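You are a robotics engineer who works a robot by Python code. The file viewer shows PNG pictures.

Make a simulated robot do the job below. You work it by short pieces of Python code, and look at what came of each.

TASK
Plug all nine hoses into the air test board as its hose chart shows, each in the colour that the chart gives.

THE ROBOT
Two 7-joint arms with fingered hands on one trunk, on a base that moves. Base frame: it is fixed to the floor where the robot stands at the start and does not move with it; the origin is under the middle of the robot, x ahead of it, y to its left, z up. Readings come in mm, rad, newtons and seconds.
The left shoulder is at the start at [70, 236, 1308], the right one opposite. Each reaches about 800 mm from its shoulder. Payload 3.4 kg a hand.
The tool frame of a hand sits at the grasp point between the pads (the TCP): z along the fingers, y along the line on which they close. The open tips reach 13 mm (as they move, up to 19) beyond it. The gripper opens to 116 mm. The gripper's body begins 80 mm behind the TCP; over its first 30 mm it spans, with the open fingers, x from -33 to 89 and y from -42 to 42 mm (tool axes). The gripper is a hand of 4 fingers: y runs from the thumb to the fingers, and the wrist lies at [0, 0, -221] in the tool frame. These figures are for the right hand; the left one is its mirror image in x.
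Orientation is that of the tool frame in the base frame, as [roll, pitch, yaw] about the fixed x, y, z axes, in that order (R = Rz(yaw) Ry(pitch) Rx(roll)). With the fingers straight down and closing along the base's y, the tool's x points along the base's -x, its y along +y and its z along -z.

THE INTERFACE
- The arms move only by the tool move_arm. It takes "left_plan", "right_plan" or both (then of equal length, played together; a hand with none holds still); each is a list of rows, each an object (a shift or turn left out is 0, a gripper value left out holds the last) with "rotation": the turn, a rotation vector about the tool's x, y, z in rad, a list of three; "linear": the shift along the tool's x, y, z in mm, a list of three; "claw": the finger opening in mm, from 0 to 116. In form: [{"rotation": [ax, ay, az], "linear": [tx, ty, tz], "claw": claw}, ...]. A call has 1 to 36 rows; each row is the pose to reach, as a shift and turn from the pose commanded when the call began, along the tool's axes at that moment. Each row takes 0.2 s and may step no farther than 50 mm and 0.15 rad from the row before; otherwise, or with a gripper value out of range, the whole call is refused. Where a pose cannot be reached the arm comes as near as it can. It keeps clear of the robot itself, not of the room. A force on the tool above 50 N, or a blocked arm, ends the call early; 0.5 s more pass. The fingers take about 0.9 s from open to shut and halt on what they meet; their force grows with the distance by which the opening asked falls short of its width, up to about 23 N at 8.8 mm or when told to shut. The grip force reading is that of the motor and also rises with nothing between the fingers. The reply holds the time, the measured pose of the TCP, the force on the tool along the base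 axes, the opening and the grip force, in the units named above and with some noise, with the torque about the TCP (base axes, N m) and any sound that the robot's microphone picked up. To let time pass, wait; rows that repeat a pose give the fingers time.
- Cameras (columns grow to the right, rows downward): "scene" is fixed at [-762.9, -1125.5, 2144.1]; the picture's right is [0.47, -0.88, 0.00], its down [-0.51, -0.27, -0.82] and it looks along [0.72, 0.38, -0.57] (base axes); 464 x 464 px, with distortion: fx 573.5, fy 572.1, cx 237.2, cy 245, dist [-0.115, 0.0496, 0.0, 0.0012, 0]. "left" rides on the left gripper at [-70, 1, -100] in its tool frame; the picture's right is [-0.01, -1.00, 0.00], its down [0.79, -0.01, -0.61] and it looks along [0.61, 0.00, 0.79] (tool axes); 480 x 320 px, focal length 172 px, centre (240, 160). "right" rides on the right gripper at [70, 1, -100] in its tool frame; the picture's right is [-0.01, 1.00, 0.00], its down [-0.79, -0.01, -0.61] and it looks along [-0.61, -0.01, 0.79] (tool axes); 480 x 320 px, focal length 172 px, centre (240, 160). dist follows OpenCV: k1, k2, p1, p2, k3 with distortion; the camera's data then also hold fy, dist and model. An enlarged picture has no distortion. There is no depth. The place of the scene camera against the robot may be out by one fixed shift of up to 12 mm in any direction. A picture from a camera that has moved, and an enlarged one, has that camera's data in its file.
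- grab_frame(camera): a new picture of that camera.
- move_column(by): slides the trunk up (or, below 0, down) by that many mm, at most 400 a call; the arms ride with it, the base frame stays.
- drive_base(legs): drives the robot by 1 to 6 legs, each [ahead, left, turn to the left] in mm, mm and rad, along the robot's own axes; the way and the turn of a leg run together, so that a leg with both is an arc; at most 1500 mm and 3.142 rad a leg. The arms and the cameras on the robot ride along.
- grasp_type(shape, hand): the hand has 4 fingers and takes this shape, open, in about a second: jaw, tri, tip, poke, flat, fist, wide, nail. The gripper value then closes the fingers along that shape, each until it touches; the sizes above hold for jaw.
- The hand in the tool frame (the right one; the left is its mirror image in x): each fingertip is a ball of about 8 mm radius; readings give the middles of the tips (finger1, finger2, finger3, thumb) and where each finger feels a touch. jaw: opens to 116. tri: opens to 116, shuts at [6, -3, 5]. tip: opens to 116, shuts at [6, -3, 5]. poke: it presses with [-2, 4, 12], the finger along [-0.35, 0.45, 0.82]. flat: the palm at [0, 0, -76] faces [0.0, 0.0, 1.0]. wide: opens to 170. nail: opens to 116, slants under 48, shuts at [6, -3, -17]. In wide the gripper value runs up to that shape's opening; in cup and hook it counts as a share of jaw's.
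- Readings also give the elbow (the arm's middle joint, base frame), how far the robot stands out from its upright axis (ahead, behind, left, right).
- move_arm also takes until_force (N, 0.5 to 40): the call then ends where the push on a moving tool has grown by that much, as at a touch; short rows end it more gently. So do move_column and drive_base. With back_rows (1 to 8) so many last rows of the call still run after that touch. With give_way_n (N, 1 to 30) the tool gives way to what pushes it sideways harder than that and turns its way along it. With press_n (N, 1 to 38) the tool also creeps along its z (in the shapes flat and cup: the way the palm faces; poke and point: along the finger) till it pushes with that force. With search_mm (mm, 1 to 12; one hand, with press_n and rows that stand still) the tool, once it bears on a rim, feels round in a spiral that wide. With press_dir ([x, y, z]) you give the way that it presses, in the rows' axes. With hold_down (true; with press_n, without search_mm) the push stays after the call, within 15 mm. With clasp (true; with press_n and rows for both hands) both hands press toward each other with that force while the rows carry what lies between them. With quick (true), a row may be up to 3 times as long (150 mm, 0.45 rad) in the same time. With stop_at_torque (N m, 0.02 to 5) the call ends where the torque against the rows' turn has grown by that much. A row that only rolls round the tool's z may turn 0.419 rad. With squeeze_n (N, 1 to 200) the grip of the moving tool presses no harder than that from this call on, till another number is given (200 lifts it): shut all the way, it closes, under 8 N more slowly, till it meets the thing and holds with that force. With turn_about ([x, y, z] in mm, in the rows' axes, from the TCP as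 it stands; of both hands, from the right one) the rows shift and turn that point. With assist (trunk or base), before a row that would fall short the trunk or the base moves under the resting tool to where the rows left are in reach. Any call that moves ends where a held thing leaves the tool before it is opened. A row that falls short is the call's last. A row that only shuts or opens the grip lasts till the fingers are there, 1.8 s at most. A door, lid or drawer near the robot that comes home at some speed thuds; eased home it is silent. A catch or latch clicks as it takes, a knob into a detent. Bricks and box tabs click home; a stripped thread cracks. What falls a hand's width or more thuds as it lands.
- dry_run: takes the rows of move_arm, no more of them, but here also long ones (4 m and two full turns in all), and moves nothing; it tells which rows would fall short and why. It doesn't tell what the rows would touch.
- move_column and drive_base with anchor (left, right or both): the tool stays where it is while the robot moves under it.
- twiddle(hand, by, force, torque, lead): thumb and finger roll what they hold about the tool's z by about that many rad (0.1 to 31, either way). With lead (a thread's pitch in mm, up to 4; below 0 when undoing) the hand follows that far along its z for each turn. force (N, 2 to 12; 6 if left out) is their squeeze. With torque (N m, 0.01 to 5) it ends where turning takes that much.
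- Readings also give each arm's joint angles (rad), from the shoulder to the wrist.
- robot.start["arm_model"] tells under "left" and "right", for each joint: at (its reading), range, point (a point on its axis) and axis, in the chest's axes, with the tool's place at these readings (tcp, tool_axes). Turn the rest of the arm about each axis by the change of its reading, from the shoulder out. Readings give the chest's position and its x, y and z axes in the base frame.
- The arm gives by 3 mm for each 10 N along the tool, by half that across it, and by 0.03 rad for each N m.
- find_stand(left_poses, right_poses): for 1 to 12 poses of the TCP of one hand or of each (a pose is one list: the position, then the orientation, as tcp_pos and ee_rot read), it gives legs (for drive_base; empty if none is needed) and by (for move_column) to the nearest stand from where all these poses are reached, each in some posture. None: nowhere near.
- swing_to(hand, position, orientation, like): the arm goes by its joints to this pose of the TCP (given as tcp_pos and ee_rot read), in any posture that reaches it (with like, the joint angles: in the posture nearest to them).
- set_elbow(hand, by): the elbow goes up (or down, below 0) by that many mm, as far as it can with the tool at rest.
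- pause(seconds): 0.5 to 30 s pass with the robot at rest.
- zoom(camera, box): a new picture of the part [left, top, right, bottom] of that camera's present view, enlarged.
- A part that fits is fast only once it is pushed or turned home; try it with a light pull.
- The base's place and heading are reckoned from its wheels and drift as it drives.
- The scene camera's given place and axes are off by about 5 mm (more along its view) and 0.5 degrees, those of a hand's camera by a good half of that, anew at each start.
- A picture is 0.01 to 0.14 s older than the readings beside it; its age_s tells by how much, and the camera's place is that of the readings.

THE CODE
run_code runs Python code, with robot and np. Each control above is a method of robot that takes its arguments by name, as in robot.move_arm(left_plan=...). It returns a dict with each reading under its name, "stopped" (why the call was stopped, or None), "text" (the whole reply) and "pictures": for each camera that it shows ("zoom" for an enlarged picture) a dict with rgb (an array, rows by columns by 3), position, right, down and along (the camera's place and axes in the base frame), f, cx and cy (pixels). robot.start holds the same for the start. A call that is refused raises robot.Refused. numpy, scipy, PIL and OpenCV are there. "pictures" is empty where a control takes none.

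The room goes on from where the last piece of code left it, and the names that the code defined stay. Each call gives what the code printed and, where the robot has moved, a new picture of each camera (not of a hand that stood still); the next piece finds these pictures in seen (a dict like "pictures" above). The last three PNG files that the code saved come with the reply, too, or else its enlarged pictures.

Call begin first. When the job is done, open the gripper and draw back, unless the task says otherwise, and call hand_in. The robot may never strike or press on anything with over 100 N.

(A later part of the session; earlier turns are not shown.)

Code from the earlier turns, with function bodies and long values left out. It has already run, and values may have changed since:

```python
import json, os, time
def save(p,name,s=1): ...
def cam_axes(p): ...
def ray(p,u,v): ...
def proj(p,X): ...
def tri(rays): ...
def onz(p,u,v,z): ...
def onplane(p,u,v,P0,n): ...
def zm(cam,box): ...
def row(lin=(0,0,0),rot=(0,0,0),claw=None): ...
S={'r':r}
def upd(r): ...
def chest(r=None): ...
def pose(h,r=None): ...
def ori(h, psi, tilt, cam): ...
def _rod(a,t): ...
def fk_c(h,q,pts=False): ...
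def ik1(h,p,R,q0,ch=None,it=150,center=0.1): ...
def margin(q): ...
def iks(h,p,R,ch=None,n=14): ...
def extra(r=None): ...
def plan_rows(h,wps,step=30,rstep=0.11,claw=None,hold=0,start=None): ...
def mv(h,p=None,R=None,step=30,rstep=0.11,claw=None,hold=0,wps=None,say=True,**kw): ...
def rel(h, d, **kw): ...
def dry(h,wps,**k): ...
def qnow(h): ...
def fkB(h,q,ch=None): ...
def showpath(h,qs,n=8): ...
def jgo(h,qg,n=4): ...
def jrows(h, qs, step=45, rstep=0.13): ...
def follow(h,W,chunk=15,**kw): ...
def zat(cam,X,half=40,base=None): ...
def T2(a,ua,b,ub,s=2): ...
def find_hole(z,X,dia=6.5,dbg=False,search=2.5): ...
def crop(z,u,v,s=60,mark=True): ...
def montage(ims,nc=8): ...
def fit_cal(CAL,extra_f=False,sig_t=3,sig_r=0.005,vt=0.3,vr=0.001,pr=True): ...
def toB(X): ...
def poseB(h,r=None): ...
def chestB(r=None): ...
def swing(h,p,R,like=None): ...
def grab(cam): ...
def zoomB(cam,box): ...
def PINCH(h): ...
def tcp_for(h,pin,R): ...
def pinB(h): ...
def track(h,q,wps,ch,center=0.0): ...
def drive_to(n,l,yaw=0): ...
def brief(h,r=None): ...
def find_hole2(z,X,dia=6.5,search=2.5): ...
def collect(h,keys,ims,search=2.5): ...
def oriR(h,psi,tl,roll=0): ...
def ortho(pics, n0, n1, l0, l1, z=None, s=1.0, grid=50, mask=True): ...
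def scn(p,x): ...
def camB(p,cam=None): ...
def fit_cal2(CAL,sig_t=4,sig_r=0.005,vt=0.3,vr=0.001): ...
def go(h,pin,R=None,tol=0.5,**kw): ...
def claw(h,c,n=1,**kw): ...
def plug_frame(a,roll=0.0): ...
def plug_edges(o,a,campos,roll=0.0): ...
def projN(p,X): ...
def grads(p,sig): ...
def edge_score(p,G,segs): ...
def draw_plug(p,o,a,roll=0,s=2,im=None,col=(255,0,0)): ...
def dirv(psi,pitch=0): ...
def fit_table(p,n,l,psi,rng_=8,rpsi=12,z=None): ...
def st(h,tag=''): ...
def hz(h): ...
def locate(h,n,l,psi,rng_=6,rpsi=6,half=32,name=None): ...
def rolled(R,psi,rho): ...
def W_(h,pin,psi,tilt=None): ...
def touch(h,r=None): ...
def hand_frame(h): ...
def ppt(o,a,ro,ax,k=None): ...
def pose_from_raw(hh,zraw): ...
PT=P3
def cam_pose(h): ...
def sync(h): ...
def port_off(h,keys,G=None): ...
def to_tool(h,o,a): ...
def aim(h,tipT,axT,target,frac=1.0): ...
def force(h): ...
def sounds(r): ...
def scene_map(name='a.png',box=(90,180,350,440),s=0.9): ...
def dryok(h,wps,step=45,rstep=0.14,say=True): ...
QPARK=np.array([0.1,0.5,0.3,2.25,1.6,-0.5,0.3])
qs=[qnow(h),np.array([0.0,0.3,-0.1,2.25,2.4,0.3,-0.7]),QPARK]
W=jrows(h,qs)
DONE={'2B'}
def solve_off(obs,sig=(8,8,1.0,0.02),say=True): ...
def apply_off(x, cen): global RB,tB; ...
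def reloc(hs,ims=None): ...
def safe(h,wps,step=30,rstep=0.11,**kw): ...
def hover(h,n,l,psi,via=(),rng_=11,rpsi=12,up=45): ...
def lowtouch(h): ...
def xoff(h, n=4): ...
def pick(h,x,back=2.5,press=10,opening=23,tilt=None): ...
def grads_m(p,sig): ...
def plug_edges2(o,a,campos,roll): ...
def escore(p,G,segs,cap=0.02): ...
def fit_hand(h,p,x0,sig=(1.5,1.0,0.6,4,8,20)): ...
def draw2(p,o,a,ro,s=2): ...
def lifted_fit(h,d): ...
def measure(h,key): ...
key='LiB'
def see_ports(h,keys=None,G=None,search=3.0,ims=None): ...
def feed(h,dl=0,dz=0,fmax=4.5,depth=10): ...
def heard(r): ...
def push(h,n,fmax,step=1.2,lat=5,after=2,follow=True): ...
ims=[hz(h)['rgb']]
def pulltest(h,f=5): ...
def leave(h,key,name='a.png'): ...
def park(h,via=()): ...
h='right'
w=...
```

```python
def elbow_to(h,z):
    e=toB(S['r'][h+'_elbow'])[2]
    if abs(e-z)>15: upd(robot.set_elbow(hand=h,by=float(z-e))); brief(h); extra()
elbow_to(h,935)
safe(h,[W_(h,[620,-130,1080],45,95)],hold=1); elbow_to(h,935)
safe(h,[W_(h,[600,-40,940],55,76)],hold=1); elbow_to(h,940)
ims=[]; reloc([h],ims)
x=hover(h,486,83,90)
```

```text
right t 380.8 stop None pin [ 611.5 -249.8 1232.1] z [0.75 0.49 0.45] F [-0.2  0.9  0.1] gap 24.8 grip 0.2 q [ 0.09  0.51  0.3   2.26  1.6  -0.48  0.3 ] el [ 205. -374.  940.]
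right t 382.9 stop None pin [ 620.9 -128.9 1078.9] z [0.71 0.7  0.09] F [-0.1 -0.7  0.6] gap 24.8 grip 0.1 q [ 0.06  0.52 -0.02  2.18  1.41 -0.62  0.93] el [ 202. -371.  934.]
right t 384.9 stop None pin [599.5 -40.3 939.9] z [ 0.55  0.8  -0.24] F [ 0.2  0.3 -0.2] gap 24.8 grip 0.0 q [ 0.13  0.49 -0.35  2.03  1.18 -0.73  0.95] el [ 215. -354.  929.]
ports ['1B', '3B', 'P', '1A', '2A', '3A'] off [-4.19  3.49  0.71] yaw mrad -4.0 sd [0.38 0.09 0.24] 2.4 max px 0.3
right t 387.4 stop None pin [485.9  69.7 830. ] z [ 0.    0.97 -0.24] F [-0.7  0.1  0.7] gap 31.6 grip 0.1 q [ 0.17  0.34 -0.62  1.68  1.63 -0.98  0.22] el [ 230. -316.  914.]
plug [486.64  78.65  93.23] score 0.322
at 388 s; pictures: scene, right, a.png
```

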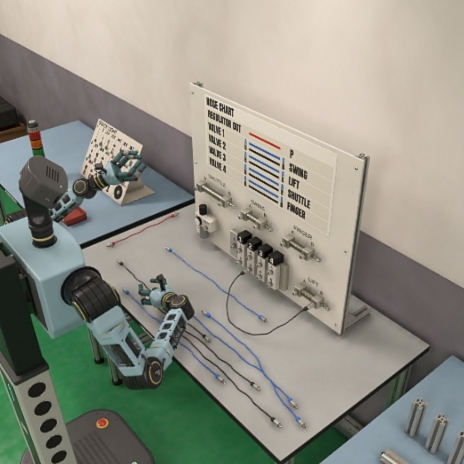

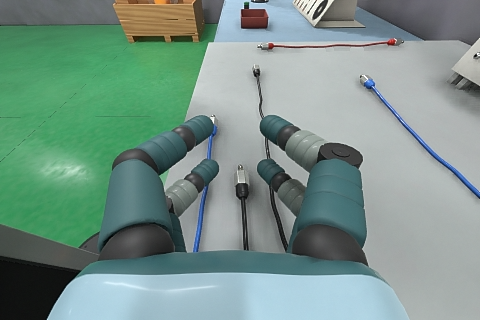

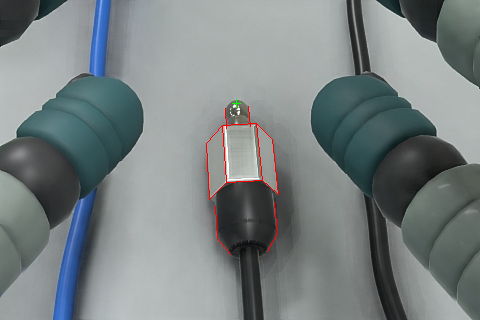

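```python
d=pick(h,x,opening=22)
if d is not None: save(lifted_fit(h,d),'b.png')
```

```text
refit [488.07  78.86  93.37] 0.324
down t 396.7 pin [489.8  76.2 787. ] F [-1.8 -0.1 10.9] gap 22.2 grip 0.0 tips [-19.3, 18.5, 5.1] [-19.4, -18.6, 5.4] right_touch: [-, [-24.9, 19.2, 7.3], [-24.0, -20.4, 9.5], -] 
torque [-0.07 -0.17 -0.07]
closed t 398.1 pin [491.6  75.1 787.4] F [ 1.3 -0.2 10.4] gap 11.0 grip 0.1 tips [-18.8, 16.6, 4.9] [-18.9, -10.3, 4.0] right_touch: [-, [-18.9, 10.5, 4.8], [-19.1, -7.0, 4.2], -] 
offset 0.5249999999999986
lifted t 403.1 pin [490.1  75.1 796.3] F [-0.1 -0.2 -0. ] gap 7.8 grip 8.1 tips [-19.0, 13.5, 4.9] [-18.6, -12.9, 4.9] right_touch: [-, [-19.2, 7.5, 5.5], [-17.6, -8.1, 5.2], -] 
in hand [ 4.12 -0.46  1.53 -0.53 -1.1   3.35] 0.56
at 403 s; pictures: scene, right, a.png, b.png
```

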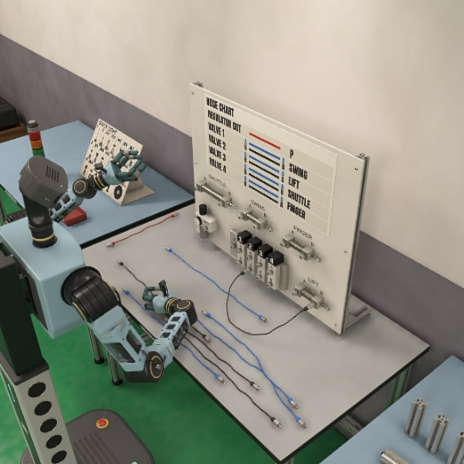

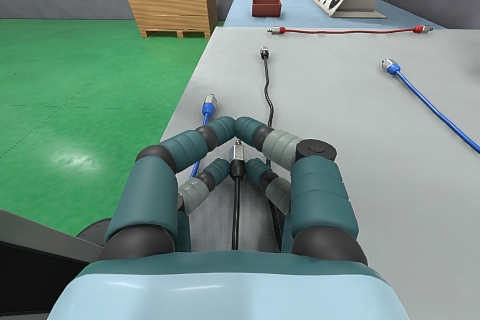

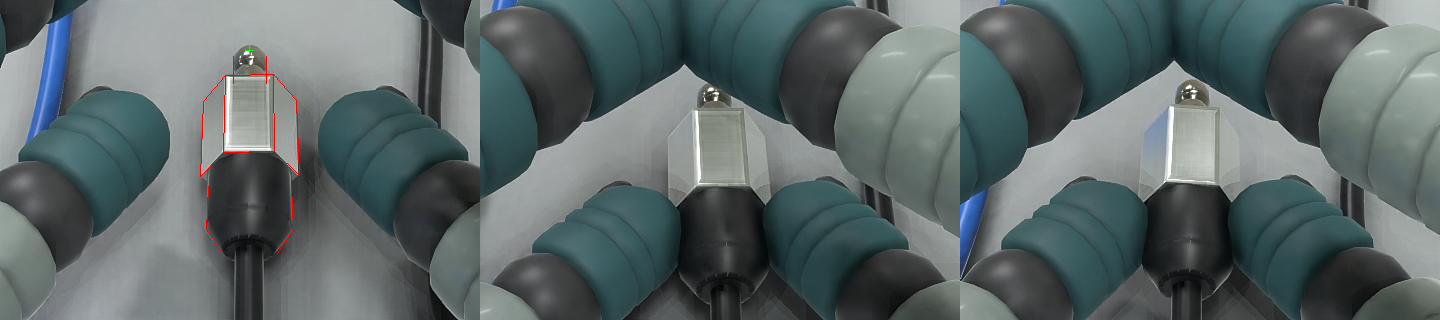

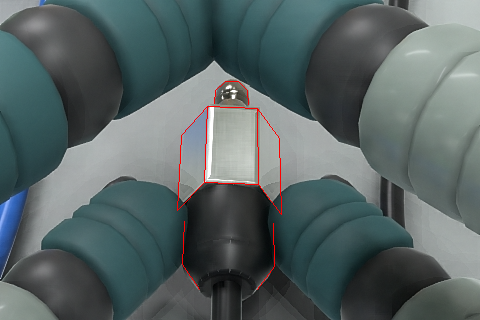

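```python
key='1B'; P=PT[key]
safe(h,[W_(h,[492,70,840],92),W_(h,[520,45,950],85),W_(h,[630,15,960],55),W_(h,[700,-15,910],22),W_(h,P-[76,0,0],0)],step=24,rstep=0.09,hold=2)
measure(h,key)
```

```text
right t 409.4 stop None pin [738.  -29.1 860.1] z [ 0.97  0.   -0.24] F [ 0.6 -0.5 -0.3] gap 7.6 grip 6.8 q [ 0.28 -0.14 -0.52  1.4  -0.94 -0.66  2.56] el [ 257. -187.  918.]
  >> right_touch: [-, [-18.5, 7.0, 4.3], [-17.6, -7.2, 4.1], -]
 t 409.9 pin [738.1 -28.8 859.9] F [-0.3  0.3  0.1] gap 7.8 grip 6.7 tips [-19.0, 13.5, 4.9] [-18.8, -11.7, 4.1] right_touch: [-, [-19.7, 6.7, 4.5], [-17.9, -7.0, 3.8], -] 
ports ['1B', '3B', '4B', 'P', '1A', '2A', '3A', '4A'] off [-0.29  2.05  1.24] yaw mrad 0.1 sd [0.13 0.08 0.07] 1.3 max px 0.8
   1B dia 6.72   3B dia 7.7   4B dia 8.77   P dia 7.54   1A dia 7.18   2A dia 8.08   3A dia 9.19   4A dia 10.45
in hand [ 4.13 -0.39  1.71  0.32  3.41 27.47] 0.501
tip-port [-43.3   -0.98   4.71] axis [1.   0.01 0.06]
at 410 s; pictures: scene, right, a.png
```

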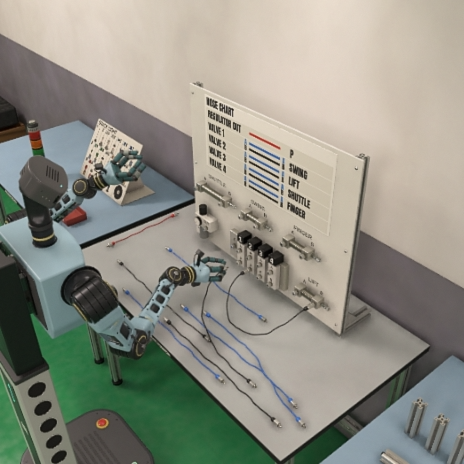

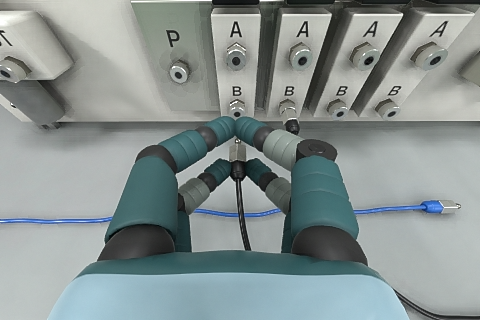

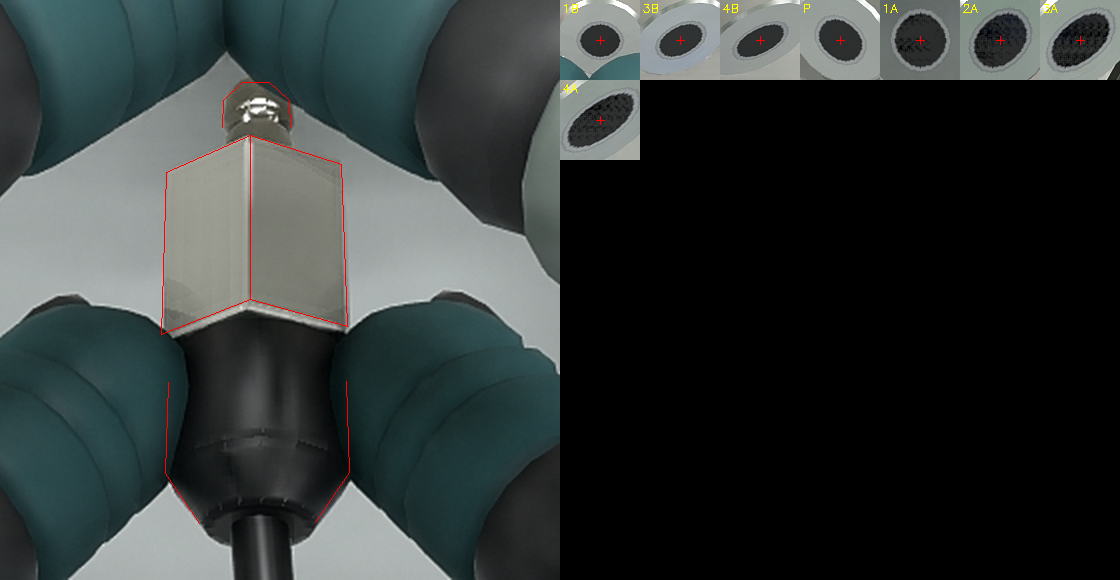

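```python
dd=feed(h)
```

```text
before [-3.31 -1.73 -0.22]
after [ 5.39 -0.24 -0.94] F [-0.56 -0.74 -0.15] [] True
at 417 s; pictures: scene, right, a.png
```

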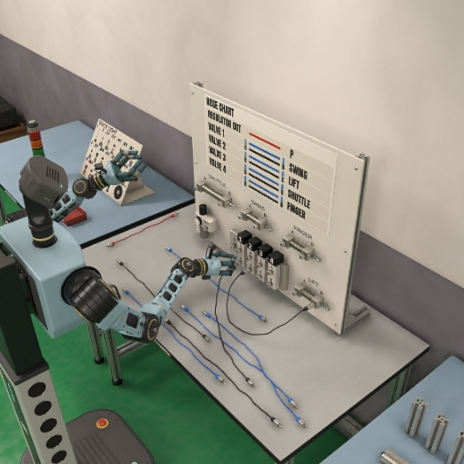

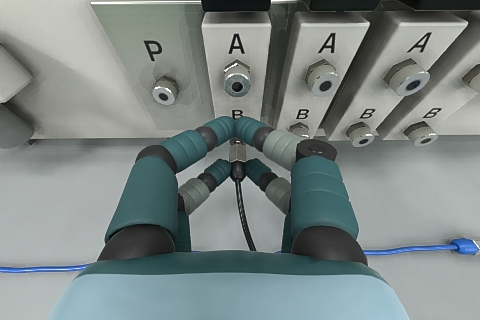

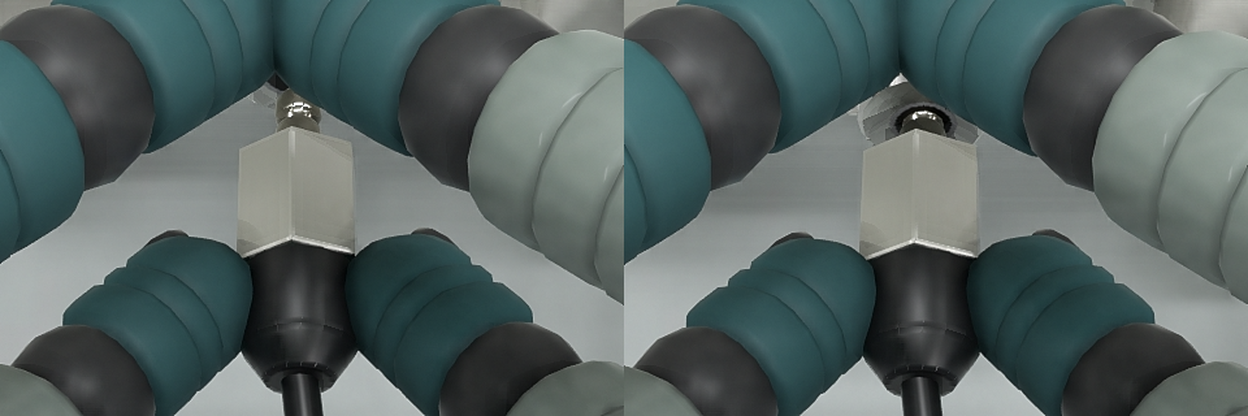

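```python
def finish_flat(h,key):
    claw(h,0); sn=push(h,18,19); st(h)
    if sn and pulltest(h):
        DONE.add(key); leave(h,key); print('DONE',sorted(DONE)); return True
    save(hz(h),'a.png',1.3); return False
finish_flat(h,key)
```

```text
-0.2/-0.4/-0.6 | -3.5/-0.8/-0.4 | -4.8/-0.3/-0.4 | -7.1/-0.5/-1.0 | -7.8/0.2/-0.4 | -9.3/-0.9/-0.4 | -10.5/-0.7/0.0 | -12.9/-1.0/0.5 | -14.8/-0.8/0.2 | -10.9/-0.9/0.2 ['heard: snap'] | -12.7/-0.2/0.2 | -13.2/-0.7/1.1
 t 430.3 pin [793.8 -26.4 856. ] F [-13.2  -0.7   1.1] gap 9.1 grip 22.5 tips [-19.4, 11.8, 4.6] [-19.7, -11.7, 3.8] right_touch: [-, [-19.3, 6.9, 3.9], [-18.6, -7.1, 4.3], -] 
pull [np.float64(-9.6), np.float64(-3.6), np.float64(1.3), np.float64(4.6), np.float64(5.9)]
DONE ['1B', '2B', 'LiB']
at 438 s; pictures: scene, right, a.png
```

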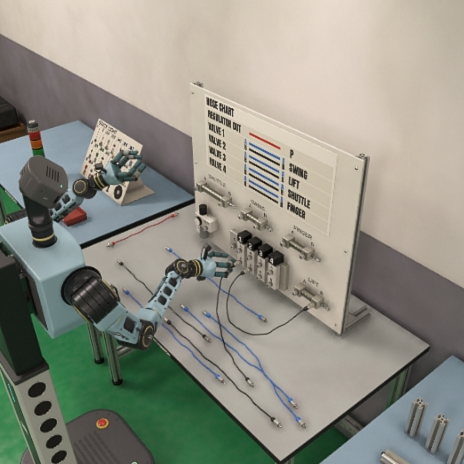

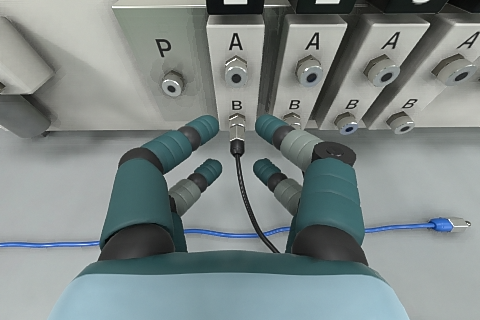

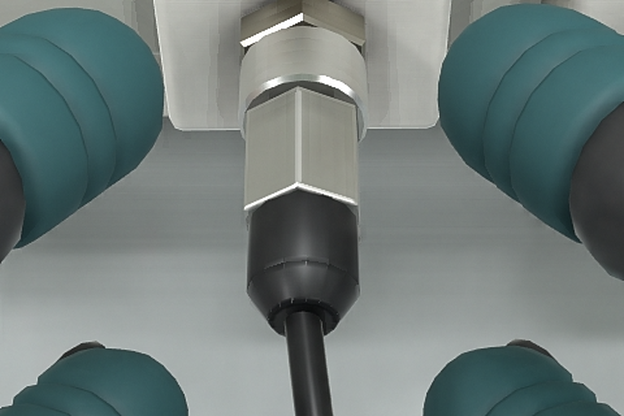

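```python
def press_to(h,f,n=12):
    log=[]
    for i in range(n):
        F=force(h)
        if F[0]<-f: break
        r=rel(h,[float(np.clip((f+1+F[0])/3.5,0.6,2.0)),0,0],hold=2,say=False); log.append(round(float(force(h)[0]),1))
        if heard(r): log.append(heard(r))
    print('press',log)
def port_now(h,key):
    upd(robot.pause(seconds=0.5)); sync(h); obs=see_ports(h)
    if not obs: return S['P']
    x,cen,tf=solve_off(obs,sig=(3,3,1,0.005),say=False); return tf(x,PT[key])
def behind(h,Pm,fmax=20,snap=True):
    go(h,Pm+[-46,0,0],ori(h,0,76,'front'),step=10,hold=2,say=False); claw(h,5); im=hz(h)['rgb']
    rel(h,[4,0,0],hold=2,say=False); st(h)
    if snap: sn=push(h,24,fmax)
    else: press_to(h,14); sn=True
    st(h); save(np.hstack([im,hz(h)['rgb']]),'b.png'); return sn
Pm=port_now(h,key); behind(h,Pm,snap=False)
rel(h,[-8,0,0],step=4,hold=1,say=False); claw(h,24); rel(h,[0,0,7],hold=1,say=False); upd(robot.pause(seconds=0.5)); save(zat(h,PT[key]-[12,0,0],27),'a.png',1.3)
def finish_flat(h,key):
    claw(h,0); sn=push(h,18,19); st(h)
    if sn and pulltest(h):
        press_to(h,13); rel(h,[-3,0,0],hold=1,say=False); DONE.add(key); leave(h,key); print('DONE',sorted(DONE)); return True
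    save(hz(h),'a.png',1.3); return False
```

```text
t 441.0 pin [770.1 -27.3 859.4] F [ 0.2 -0.3 -0.3] gap 5.3 grip 0.0 tips [-18.7, 10.4, 4.5] [-19.5, -10.6, 5.2] no touch 
press [0.0, 0.3, 0.3, 0.1, -0.9, -4.0, -8.8, -11.6, -14.0]
 t 447.4 pin [781.5 -26.4 860.9] F [-14.   -0.6   0.9] gap 5.8 grip 0.0 tips [-19.7, 11.3, 4.8] [-19.2, -10.7, 4.5] right_touch: [-, [-17.7, 7.2, 8.3], [-17.3, -6.5, 8.1], -]
at 450 s; pictures: scene, right, b.png, a.png
```

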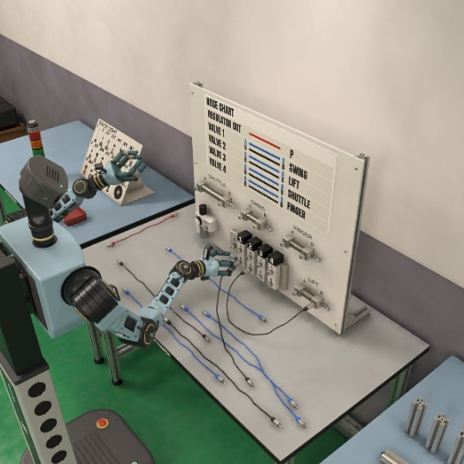

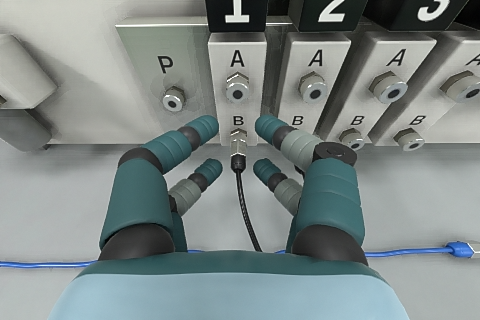

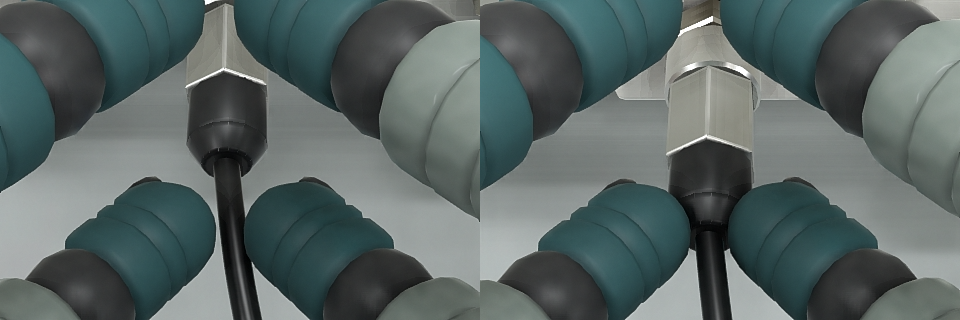

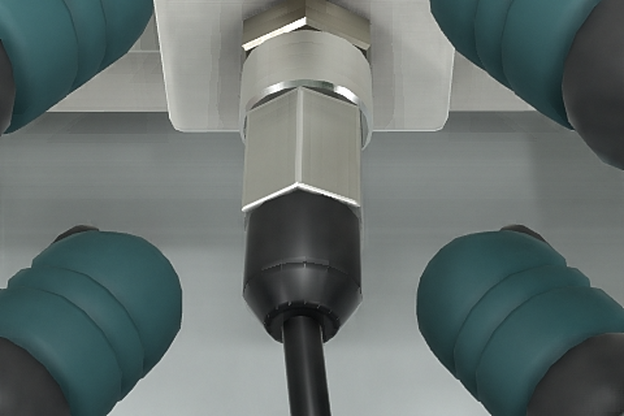

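```python
safe(h,[W_(h,[735,-30,900],5),W_(h,[640,-60,980],40)],hold=1); elbow_to(h,935)
drive_to(90,-130); reloc([h]); z=scene_map()
```

```text
right t 452.6 stop None pin [640.1 -62.  980. ] z [ 0.74  0.62 -0.24] F [ 0.2 -0.4  0.6] gap 24.2 grip 0.1 q [ 0.41  0.77 -0.67  2.12  0.54 -0.56  1.92] el [ 267. -416.  988.]
right t 453.6 stop None pin [639.8 -60.9 980.7] z [ 0.74  0.63 -0.24] F [ 0.   0.  -0.1] gap 24.2 grip 0.1 q [ 0.22  0.5  -0.4   2.12  0.67 -0.72  1.52] el [ 241. -361.  937.]
chest [  90.4  -131.19 1170.2 ] yaw 0.2597180952851335 None
ports ['1A', '2A', '3A', '4A', 'LiA'] off [ 0.98 -0.42  1.27] yaw mrad 0.4 sd [0.32 0.14 0.25] 1.9 max px 0.2
at 456 s; pictures: scene, right, left, a.png
```

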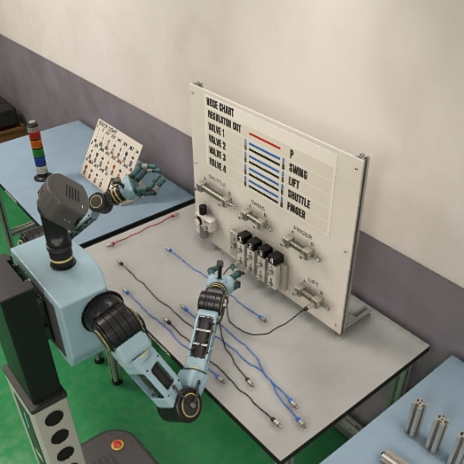

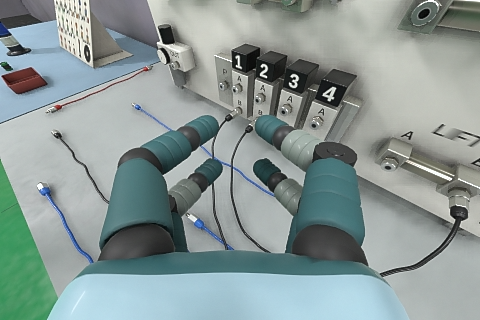

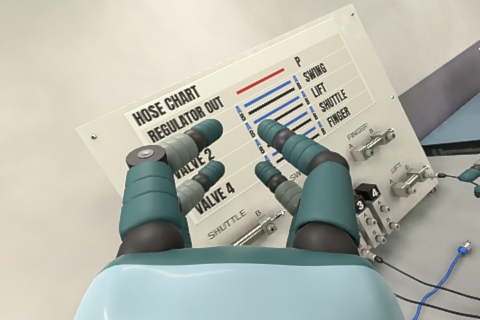

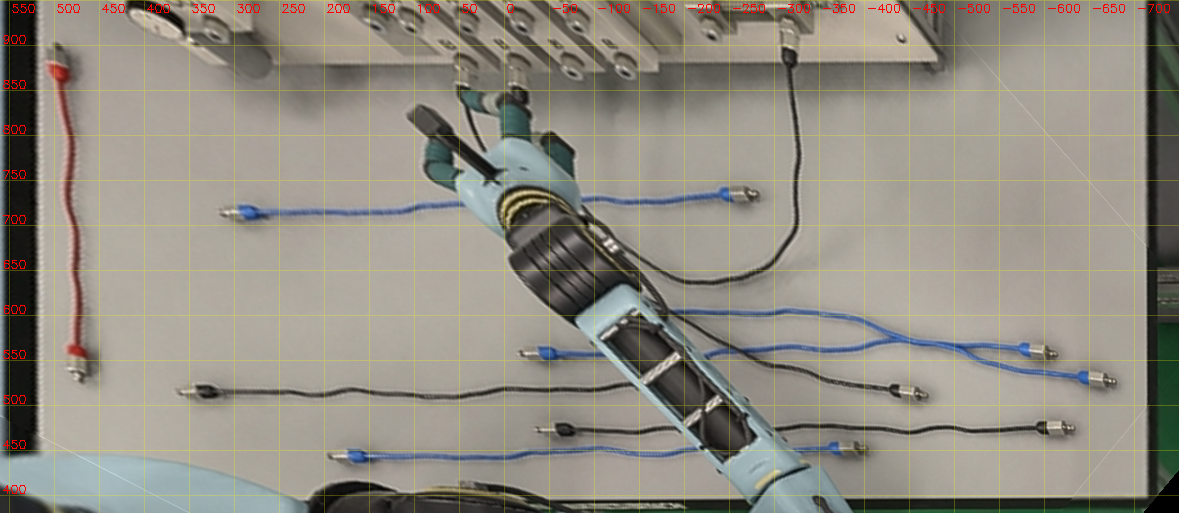

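```python
x=hover(h,475,-57,90,via=[W_(h,[560,-90,920],65)])
```

```text
right t 458.6 stop None pin [473.4 -72.7 829.8] z [ 0.    0.97 -0.24] F [-0.9 -0.2 -0.3] gap 30.1 grip 0.0 q [ 0.26  0.52 -0.79  1.72  1.81 -0.83  0.19] el [ 240. -485.  937.]
plug [476.4  -61.3   90.06] score 0.317
at 459 s; pictures: scene, right, a.png
```

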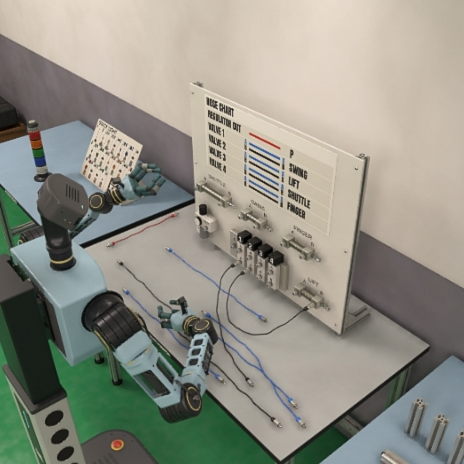

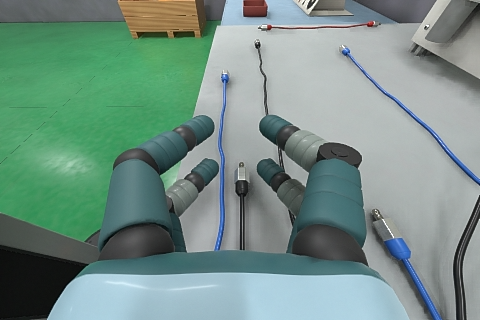

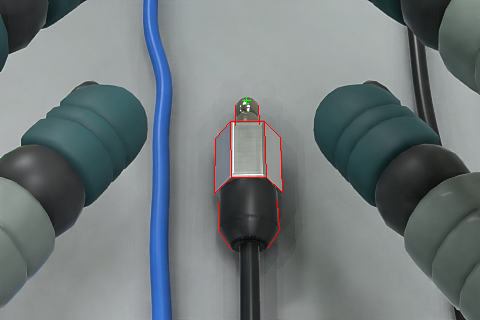

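```python
d=pick(h,x,opening=20)
if d is not None: save(lifted_fit(h,d),'b.png')
```

```text
refit [474.65 -60.5   89.88] 0.333
down t 465.3 pin [477.8 -62.3 789. ] F [-1.   1.3  8.7] gap 20.5 grip 0.1 tips [-19.5, 17.2, 4.1] [-19.0, -19.3, 4.4] no touch 
torque [ 0.11  0.22 -0.02]
closed t 466.3 pin [477.8 -62.2 790.1] F [-2.5  1.1  9.2] gap 9.5 grip 0.1 tips [-18.2, 9.4, 2.7] [-18.8, -15.6, 4.7] right_touch: [-, [-20.4, 5.0, 3.6], [-20.8, -10.5, 6.3], -] 
offset None
lifted t 468.0 pin [479.3 -62.7 798.4] F [ 0.1  0.2 -0.2] gap 9.5 grip 0.0 tips [-18.6, 12.4, 4.4] [-19.1, -12.1, 3.9] no touch
at 468 s; pictures: scene, right, a.png
```

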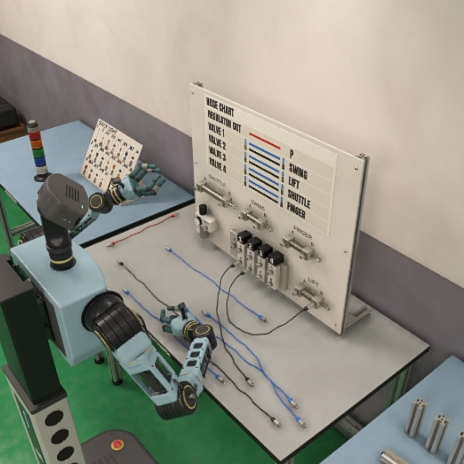

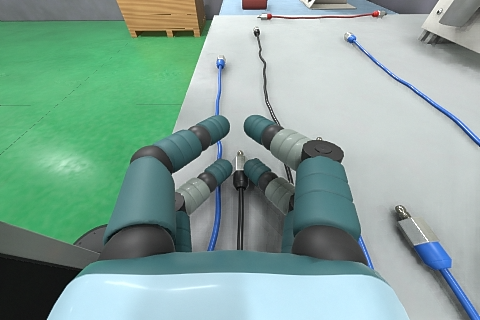

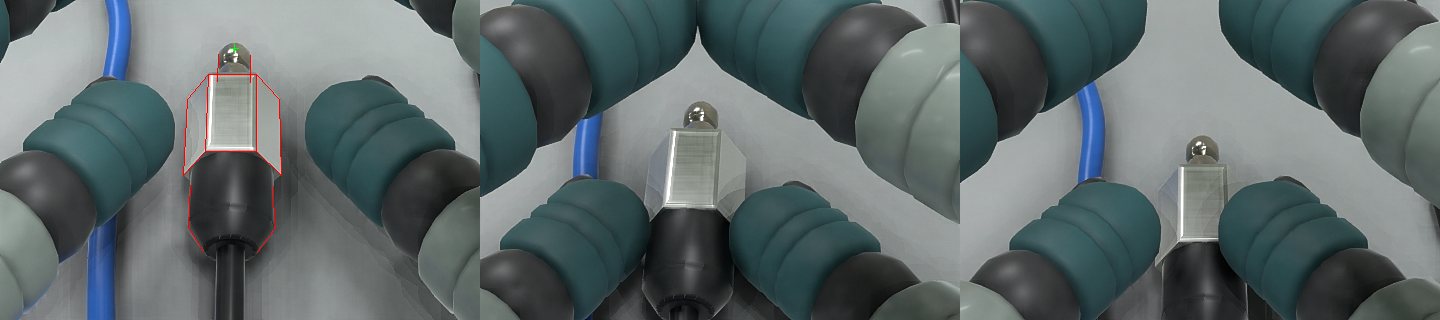

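```python
def lower_to(h,f,n=12):
    for i in range(n):
        F=force(h)[2]
        if F>f: break
        rel(h,[0,0,-float(np.clip((f+1-F)/3,0.5,1.2))],hold=2,say=False)
claw(h,20); sync(h); go(h,[474.5,-63,792],ori(h,90,76,'front'),step=3,hold=2,say=False); lower_to(h,2.0); st(h)
upd(robot.move_arm(**{h+'_plan':[row(claw=c) for c in (28,36,44,52)]})); st(h)
rel(h,[0,0,25],step=8,hold=1,say=False); claw(h,30)
x=locate(h,476,-61,90,6,6,40,'a.png')
```

```text
t 475.4 pin [474.2 -62.3 787.5] F [-0.2  0.8  2.3] gap 20.0 grip 0.0 tips [-18.5, 17.9, 4.8] [-19.0, -18.5, 4.4] no touch 
 t 477.6 pin [474.8 -62.3 787. ] F [-0.1  0.   1. ] gap 52.9 grip 0.0 tips [-19.1, 36.9, 3.9] [-18.5, -34.1, 5.1] no touch 
plug [475.85 -61.09  89.88] score 0.334
at 481 s; pictures: scene, right, a.png
```

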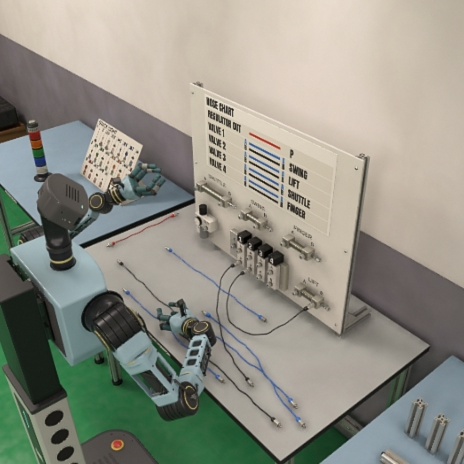

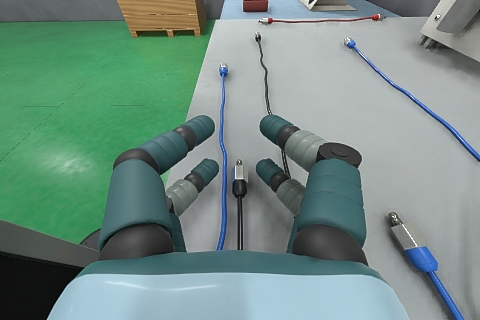

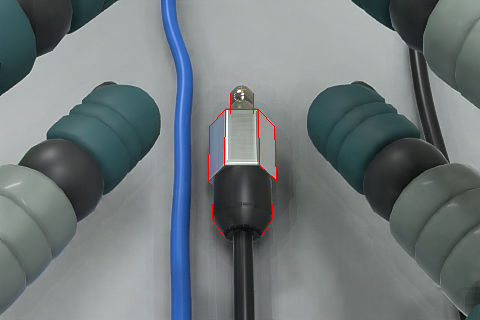

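```python
park(h,[W_(h,[520,-90,930],75),W_(h,[580,-200,1050],45,90)]); elbow_to(h,935)
def unpark(h):
    s=1 if h=='right' else -1; c=chestB()[0]
    elbow_to(h,c[2]-236)
    safe(h,[W_(h,c+[530,-s*130,-90],s*45,95)],hold=1); elbow_to(h,c[2]-236)
    safe(h,[W_(h,c+[510,-s*45,-220],s*55,76)],hold=1); elbow_to(h,c[2]-231)
h='left'; unpark(h); reloc([h])
x=hover(h,530,-203,-88)
```

```text
right t 484.4 stop None pin [ 581.8 -201.  1049.3] z [0.7  0.71 0.  ] F [ 0.   1.4 -0.1] gap 29.9 grip 0.1 q [ 0.05  0.69 -0.29  2.33  0.91 -0.44  1.44] el [ 195. -538.  958.]
park path max n 606 min z 1099
right t 486.5 stop None pin [ 612.1 -382.5 1231.9] z [0.74 0.5  0.45] F [-0.5  0.3 -0.2] gap 29.9 grip 0.0 q [-0.17  1.13  0.25  2.26  1.02  0.15  1.21] el [ 166. -613. 1058.]
   want q [ 0.1   0.5   0.3   2.25  1.6  -0.5   0.3 ]
right t 488.2 stop None pin [ 611.9 -382.8 1232. ] z [0.74 0.5  0.45] F [ 0.6 -0.5 -0.6] gap 29.9 grip 0.0 q [-0.07  0.92  0.25  2.26 -0.78  0.12  2.9 ] el [ 174. -590. 1009.]
  >> right hand out of reach, approached as far as the arm can: row 1
left t 489.4 stop None pin [ 611.3  123.5 1232.7] z [ 0.75 -0.5   0.44] F [-0.1 -0.3  0.3] gap 23.8 grip 0.1 q [ 0.11  0.48  0.31  2.25  1.59 -0.53  0.3 ] el [211. 235. 935.]
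left t 491.5 stop None pin [ 619.9   -5.2 1082.5] z [ 0.7  -0.71  0.09] F [ 0.2 -0.8  0. ] gap 23.8 grip 0.1 q [ 0.08  0.47 -0.02  2.17  1.38 -0.66  0.93] el [204. 230. 933.]
left t 493.3 stop None pin [595.2 -86.5 952.5] z [ 0.56 -0.79 -0.24] F [-0.5 -0.6 -0.5] gap 23.8 grip 0.1 q [ 0.12  0.47 -0.32  2.06  1.16 -0.78  0.98] el [211. 217. 927.]
ports ['3B', 'P', '1A', '2A', '3A', '4A'] off [2.6  1.22 0.49] yaw mrad -3.0 sd [0.35 0.11 0.23] 2.1 max px 0.9
left t 495.7 stop None pin [ 530.5 -188.1  829.3] z [ 0.04 -0.97 -0.24] F [ 0.8 -0.1  0.2] gap 29.6 grip 0.1 q [ 0.27  0.27 -0.54  1.5   1.64 -1.07  0.18] el [248. 162. 919.]
plug [ 529.6  -207.47  -88.65] score 0.321
at 496 s; pictures: scene, right, left, a.png
```

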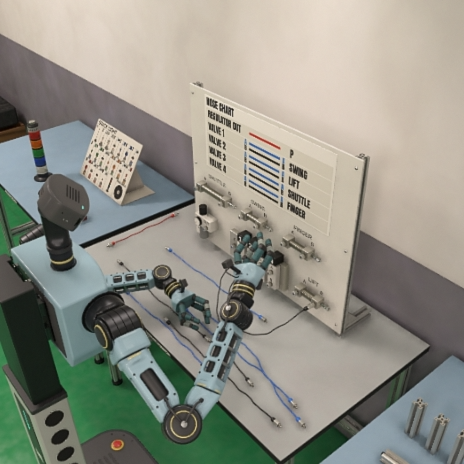

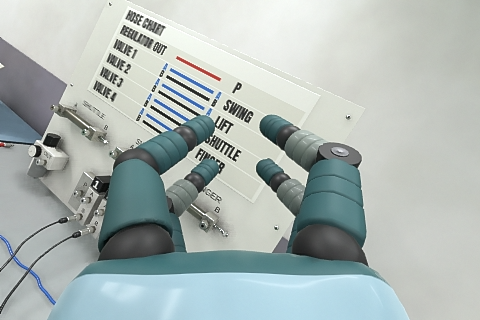

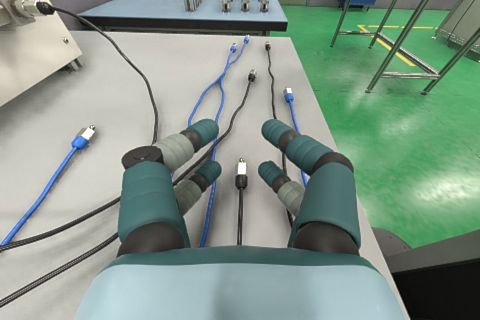

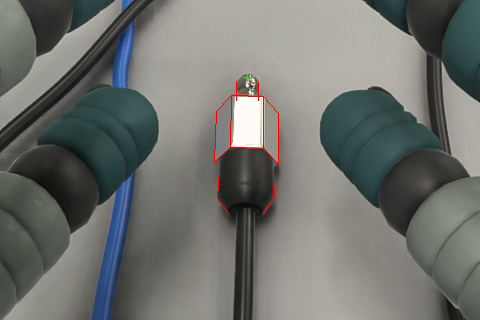

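```python
d=pick(h,x,opening=21)
if d is not None: save(lifted_fit(h,d),'b.png')
```

```text
refit [ 527.56 -209.27  -88.41] 0.325
down t 503.4 pin [ 529.7 -206.1  787.1] F [-1.1  0.9  9.7] gap 20.2 grip 0.2 tips [18.9, 18.4, 5.6] [18.9, -18.4, 4.7] left_touch: [-, [25.7, 17.7, 6.4], [23.7, -20.1, 11.3], -] 
torque [ 0.1  -0.08  0.  ]
closed t 504.6 pin [ 530.1 -205.2  786.7] F [ 0.8  1.4 10.2] gap 9.4 grip 0.1 tips [18.5, 16.2, 6.0] [19.2, -13.9, 5.4] left_touch: [-, [20.6, 11.4, 6.3], [23.7, -13.3, 10.3], -] 
offset 0.4875000000000007
lifted t 509.5 pin [ 528.7 -207.4  795.2] F [-0.1 -0.  -0.2] gap 8.6 grip 8.1 tips [19.2, 12.9, 4.7] [18.8, -13.4, 5.0] left_touch: [-, [18.8, 9.6, 5.0], [18.5, -7.1, 5.2], -] 
in hand [ 1.12  0.82  1.2  -0.34 -0.13 -4.4 ] 0.588
at 509 s; pictures: scene, left, a.png, b.png
```

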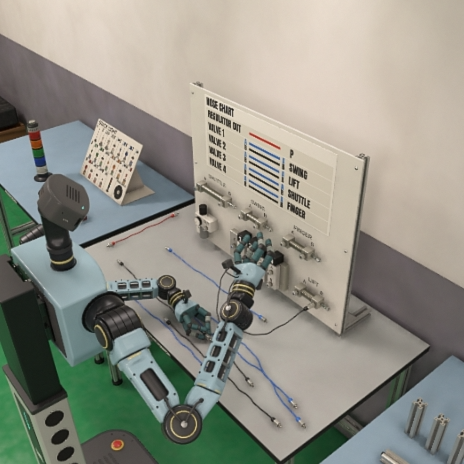

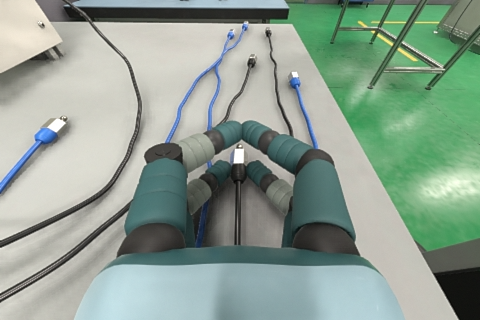

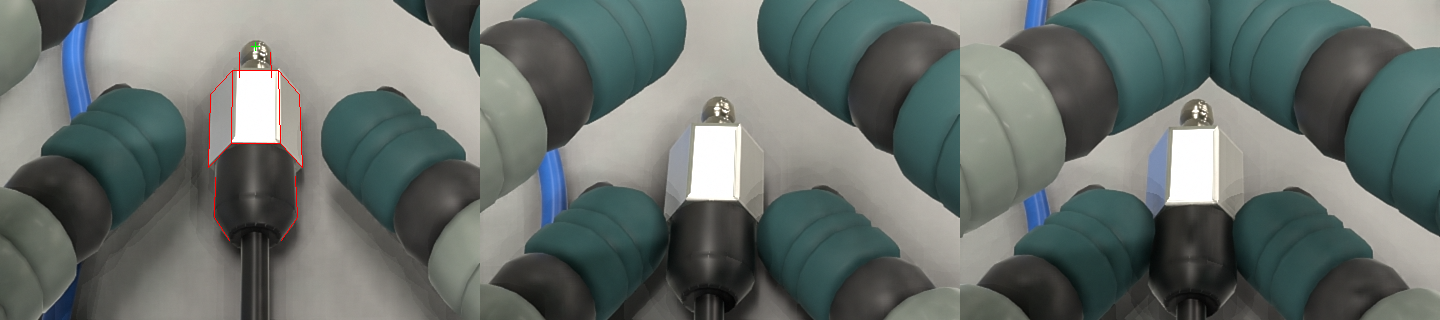

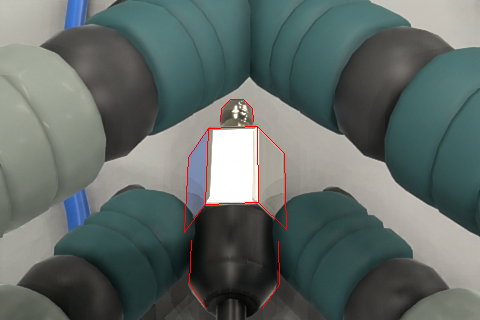

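```python
key='3B'; P=PT[key]
w=[W_(h,[530,-203,840],-88),W_(h,[560,-170,940],-80),W_(h,[650,-140,950],-50),W_(h,[705,-140,910],-20),W_(h,P-[76,0,0],0)]
print(dryok(h,w+[W_(h,P-[16,0,4],0,80)]))
safe(h,w,step=24,rstep=0.09,hold=2)
measure(h,key)
```

```text
True
left t 515.9 stop None pin [ 734.2 -139.8  857.3] z [ 0.97 -0.   -0.25] F [ 0.5  0.4 -0.3] gap 7.9 grip 7.1 q [ 0.9   0.16 -1.44  1.28  2.69  1.1   0.08] el [369. 117. 999.]
  >> left_touch: [-, [19.0, 7.4, 4.7], [17.4, -6.2, 4.3], -]
 t 516.4 pin [ 734.3 -139.8  857.4] F [ 0.1  0.2 -0.3] gap 7.0 grip 7.1 tips [18.4, 12.9, 4.5] [19.5, -11.1, 3.8] left_touch: [-, [18.0, 7.4, 5.3], [17.8, -5.9, 4.2], -] 
ports ['3B', '4B', 'P', '1A', '2A', '3A', '4A', 'LiA'] off [-1.21 -0.92 -0.71] yaw mrad 5.2 sd [0.13 0.07 0.07] 1.1 max px 2.1
   3B dia 6.44   4B dia 7.03   P dia 9.41   1A dia 8.85   2A dia 7.84   3A dia 7.05   4A dia 8.0   LiA dia 9.13
in hand [  1.01   1.64   1.23  -1.85   5.46 -26.23] 0.528
tip-port [-46.38   2.33   2.29] axis [ 1.   -0.03  0.09]
at 516 s; pictures: scene, left, a.png
```

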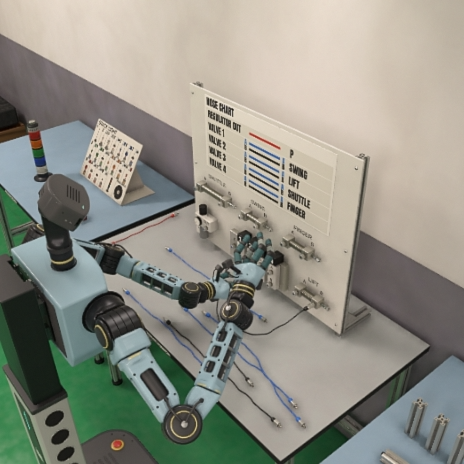

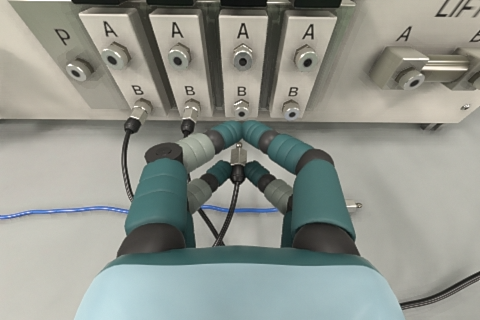

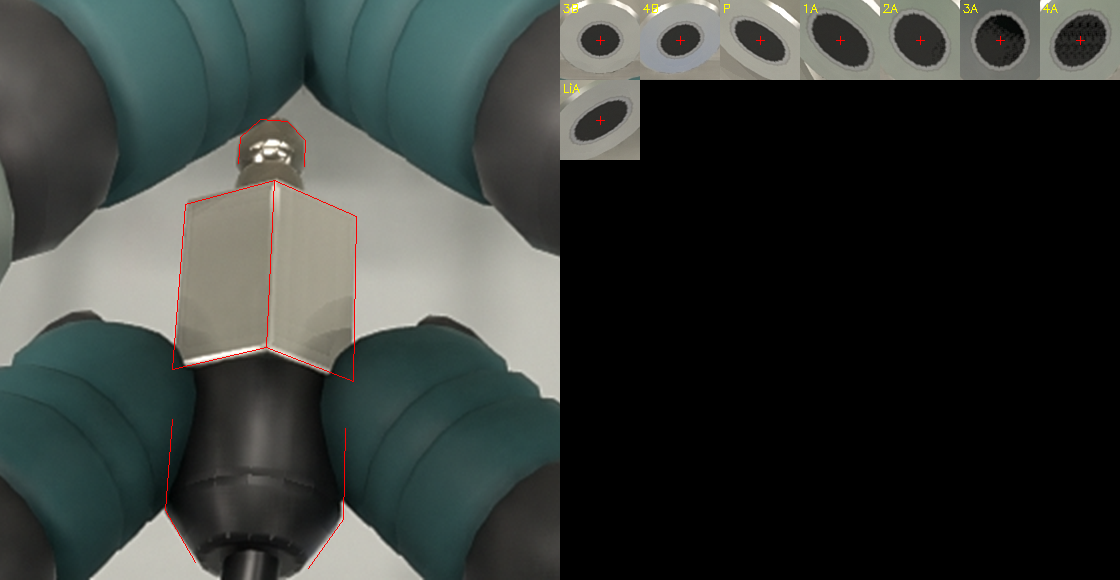

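```python
def feed_finish(h,key,**k):
    dd=feed(h,**k)
    if dd is not None and dd[0]>3.8 and abs(S['xh2'][5])>20:
        os.replace('a.png','b.png'); return finish_flat(h,key)
feed_finish(h,key)
```

```text
before [-4.52  1.5   1.69]
after [4.92 0.78 0.27] F [-0.7   0.61 -0.29] [] True
0.5/-0.7/-0.5 | -1.9/-1.6/-0.9 | -4.0/-1.2/-0.7 | -6.7/-0.4/-0.1 | -7.1/-0.5/0.4 | -9.1/-0.8/0.1 | -10.7/0.2/0.1 | -13.2/-0.0/-0.4 | -13.2/0.2/-0.7 | -10.1/-1.1/-0.7 ['heard: snap'] | -12.0/-0.6/-0.9 | -14.0/-0.4/-0.4
 t 537.5 pin [ 794.  -143.2  859.3] F [-14.   -0.4  -0.4] gap 8.3 grip 23.3 tips [19.0, 12.0, 3.4] [19.1, -8.6, 3.4] left_touch: [-, [18.8, 7.6, 3.9], [18.0, -5.6, 4.2], -] 
pull [np.float64(-9.9), np.float64(-5.5), np.float64(1.1), np.float64(3.6), np.float64(5.4)]
press [1.1, -4.7, -9.2, -12.6, -14.6]
DONE ['1B', '2B', '3B', 'LiB']
at 550 s; pictures: scene, left, b.png, a.png
```

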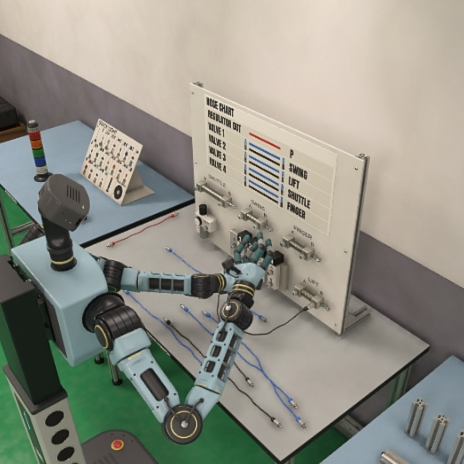

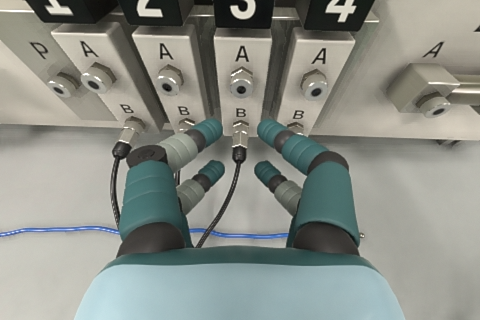

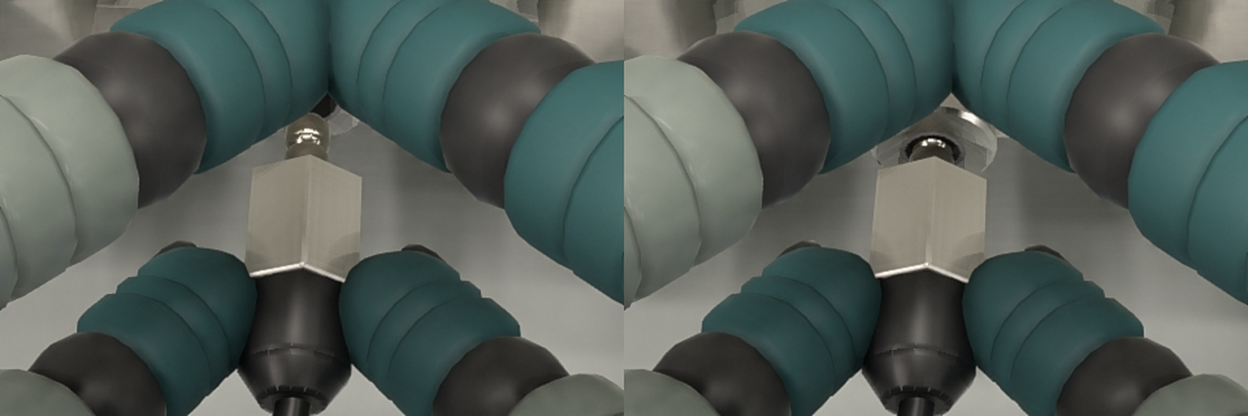

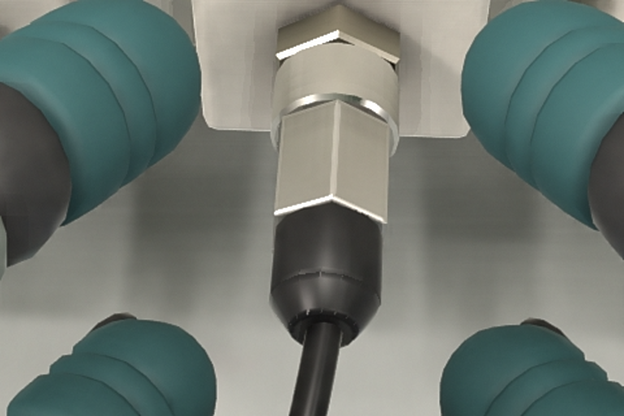

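```python
def park(h,via=()):
    s=1 if h=='right' else -1; c=chestB()[0]
    if via: safe(h,list(via),hold=1)
    elbow_to(h,c[2]-231)
    safe(h,[W_(h,c+[510,-s*120,-100],s*50,92)],hold=1); elbow_to(h,c[2]-236)
    safe(h,[W_(h,c+[470,-s*220,50],s*48,110)],hold=1); elbow_to(h,c[2]-236)
park(h,[W_(h,[735,-142,905],-5),W_(h,[620,-110,960],-50)])
h='right'; brief(h)
qs=[qnow(h),np.array([0.1,0.6,0.2,2.25,0.2,-0.5,1.8]),np.array([0.06,0.52,-0.02,2.18,1.41,-0.62,0.93])]
showpath(h,qs,2); W=jrows(h,qs); print(dryok(h,[(w[0],w[1]) for w in W],49.5,0.149))
z=scene_map()
```

```text
DRY: left hand would fall short: row 5, 6 (row 5: joint 5 at its end (1 is at the shoulder); short by 21.0 mm and 0.122 rad; another posture of the arm reaches the last pose; with assist the robot looks for a place from which the rows are in reach)
left fingertips at the last pose, as now bent (base frame): [[553.0, -344.0, 998.0], [551.0, -336.0, 961.0], [512.0, -347.0, 961.0], [515.0, -356.0, 998.0]]
Traceback (most recent call last):
  File "code83", line 8, in <module>
    park(h,[W_(h,[735,-142,905],-5),W_(h,[620,-110,960],-50)])
    ~~~~^^^^^^^^^^^^^^^^^^^^^^^^^^^^^^^^^^^^^^^^^^^^^^^^^^^^^^
  File "code83", line 4, in park
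    if via: safe(h,list(via),hold=1)
            ~~~~^^^^^^^^^^^^^^^^^^^^
  File "code62", line 3, in safe
    if not dryok(h,wps): raise RuntimeError('not reachable')
                         ^^^^^^^^^^^^^^^^^^^^^^^^^^^^^^^^^^^
RuntimeError: not reachable
at 550 s; pictures: scene
```

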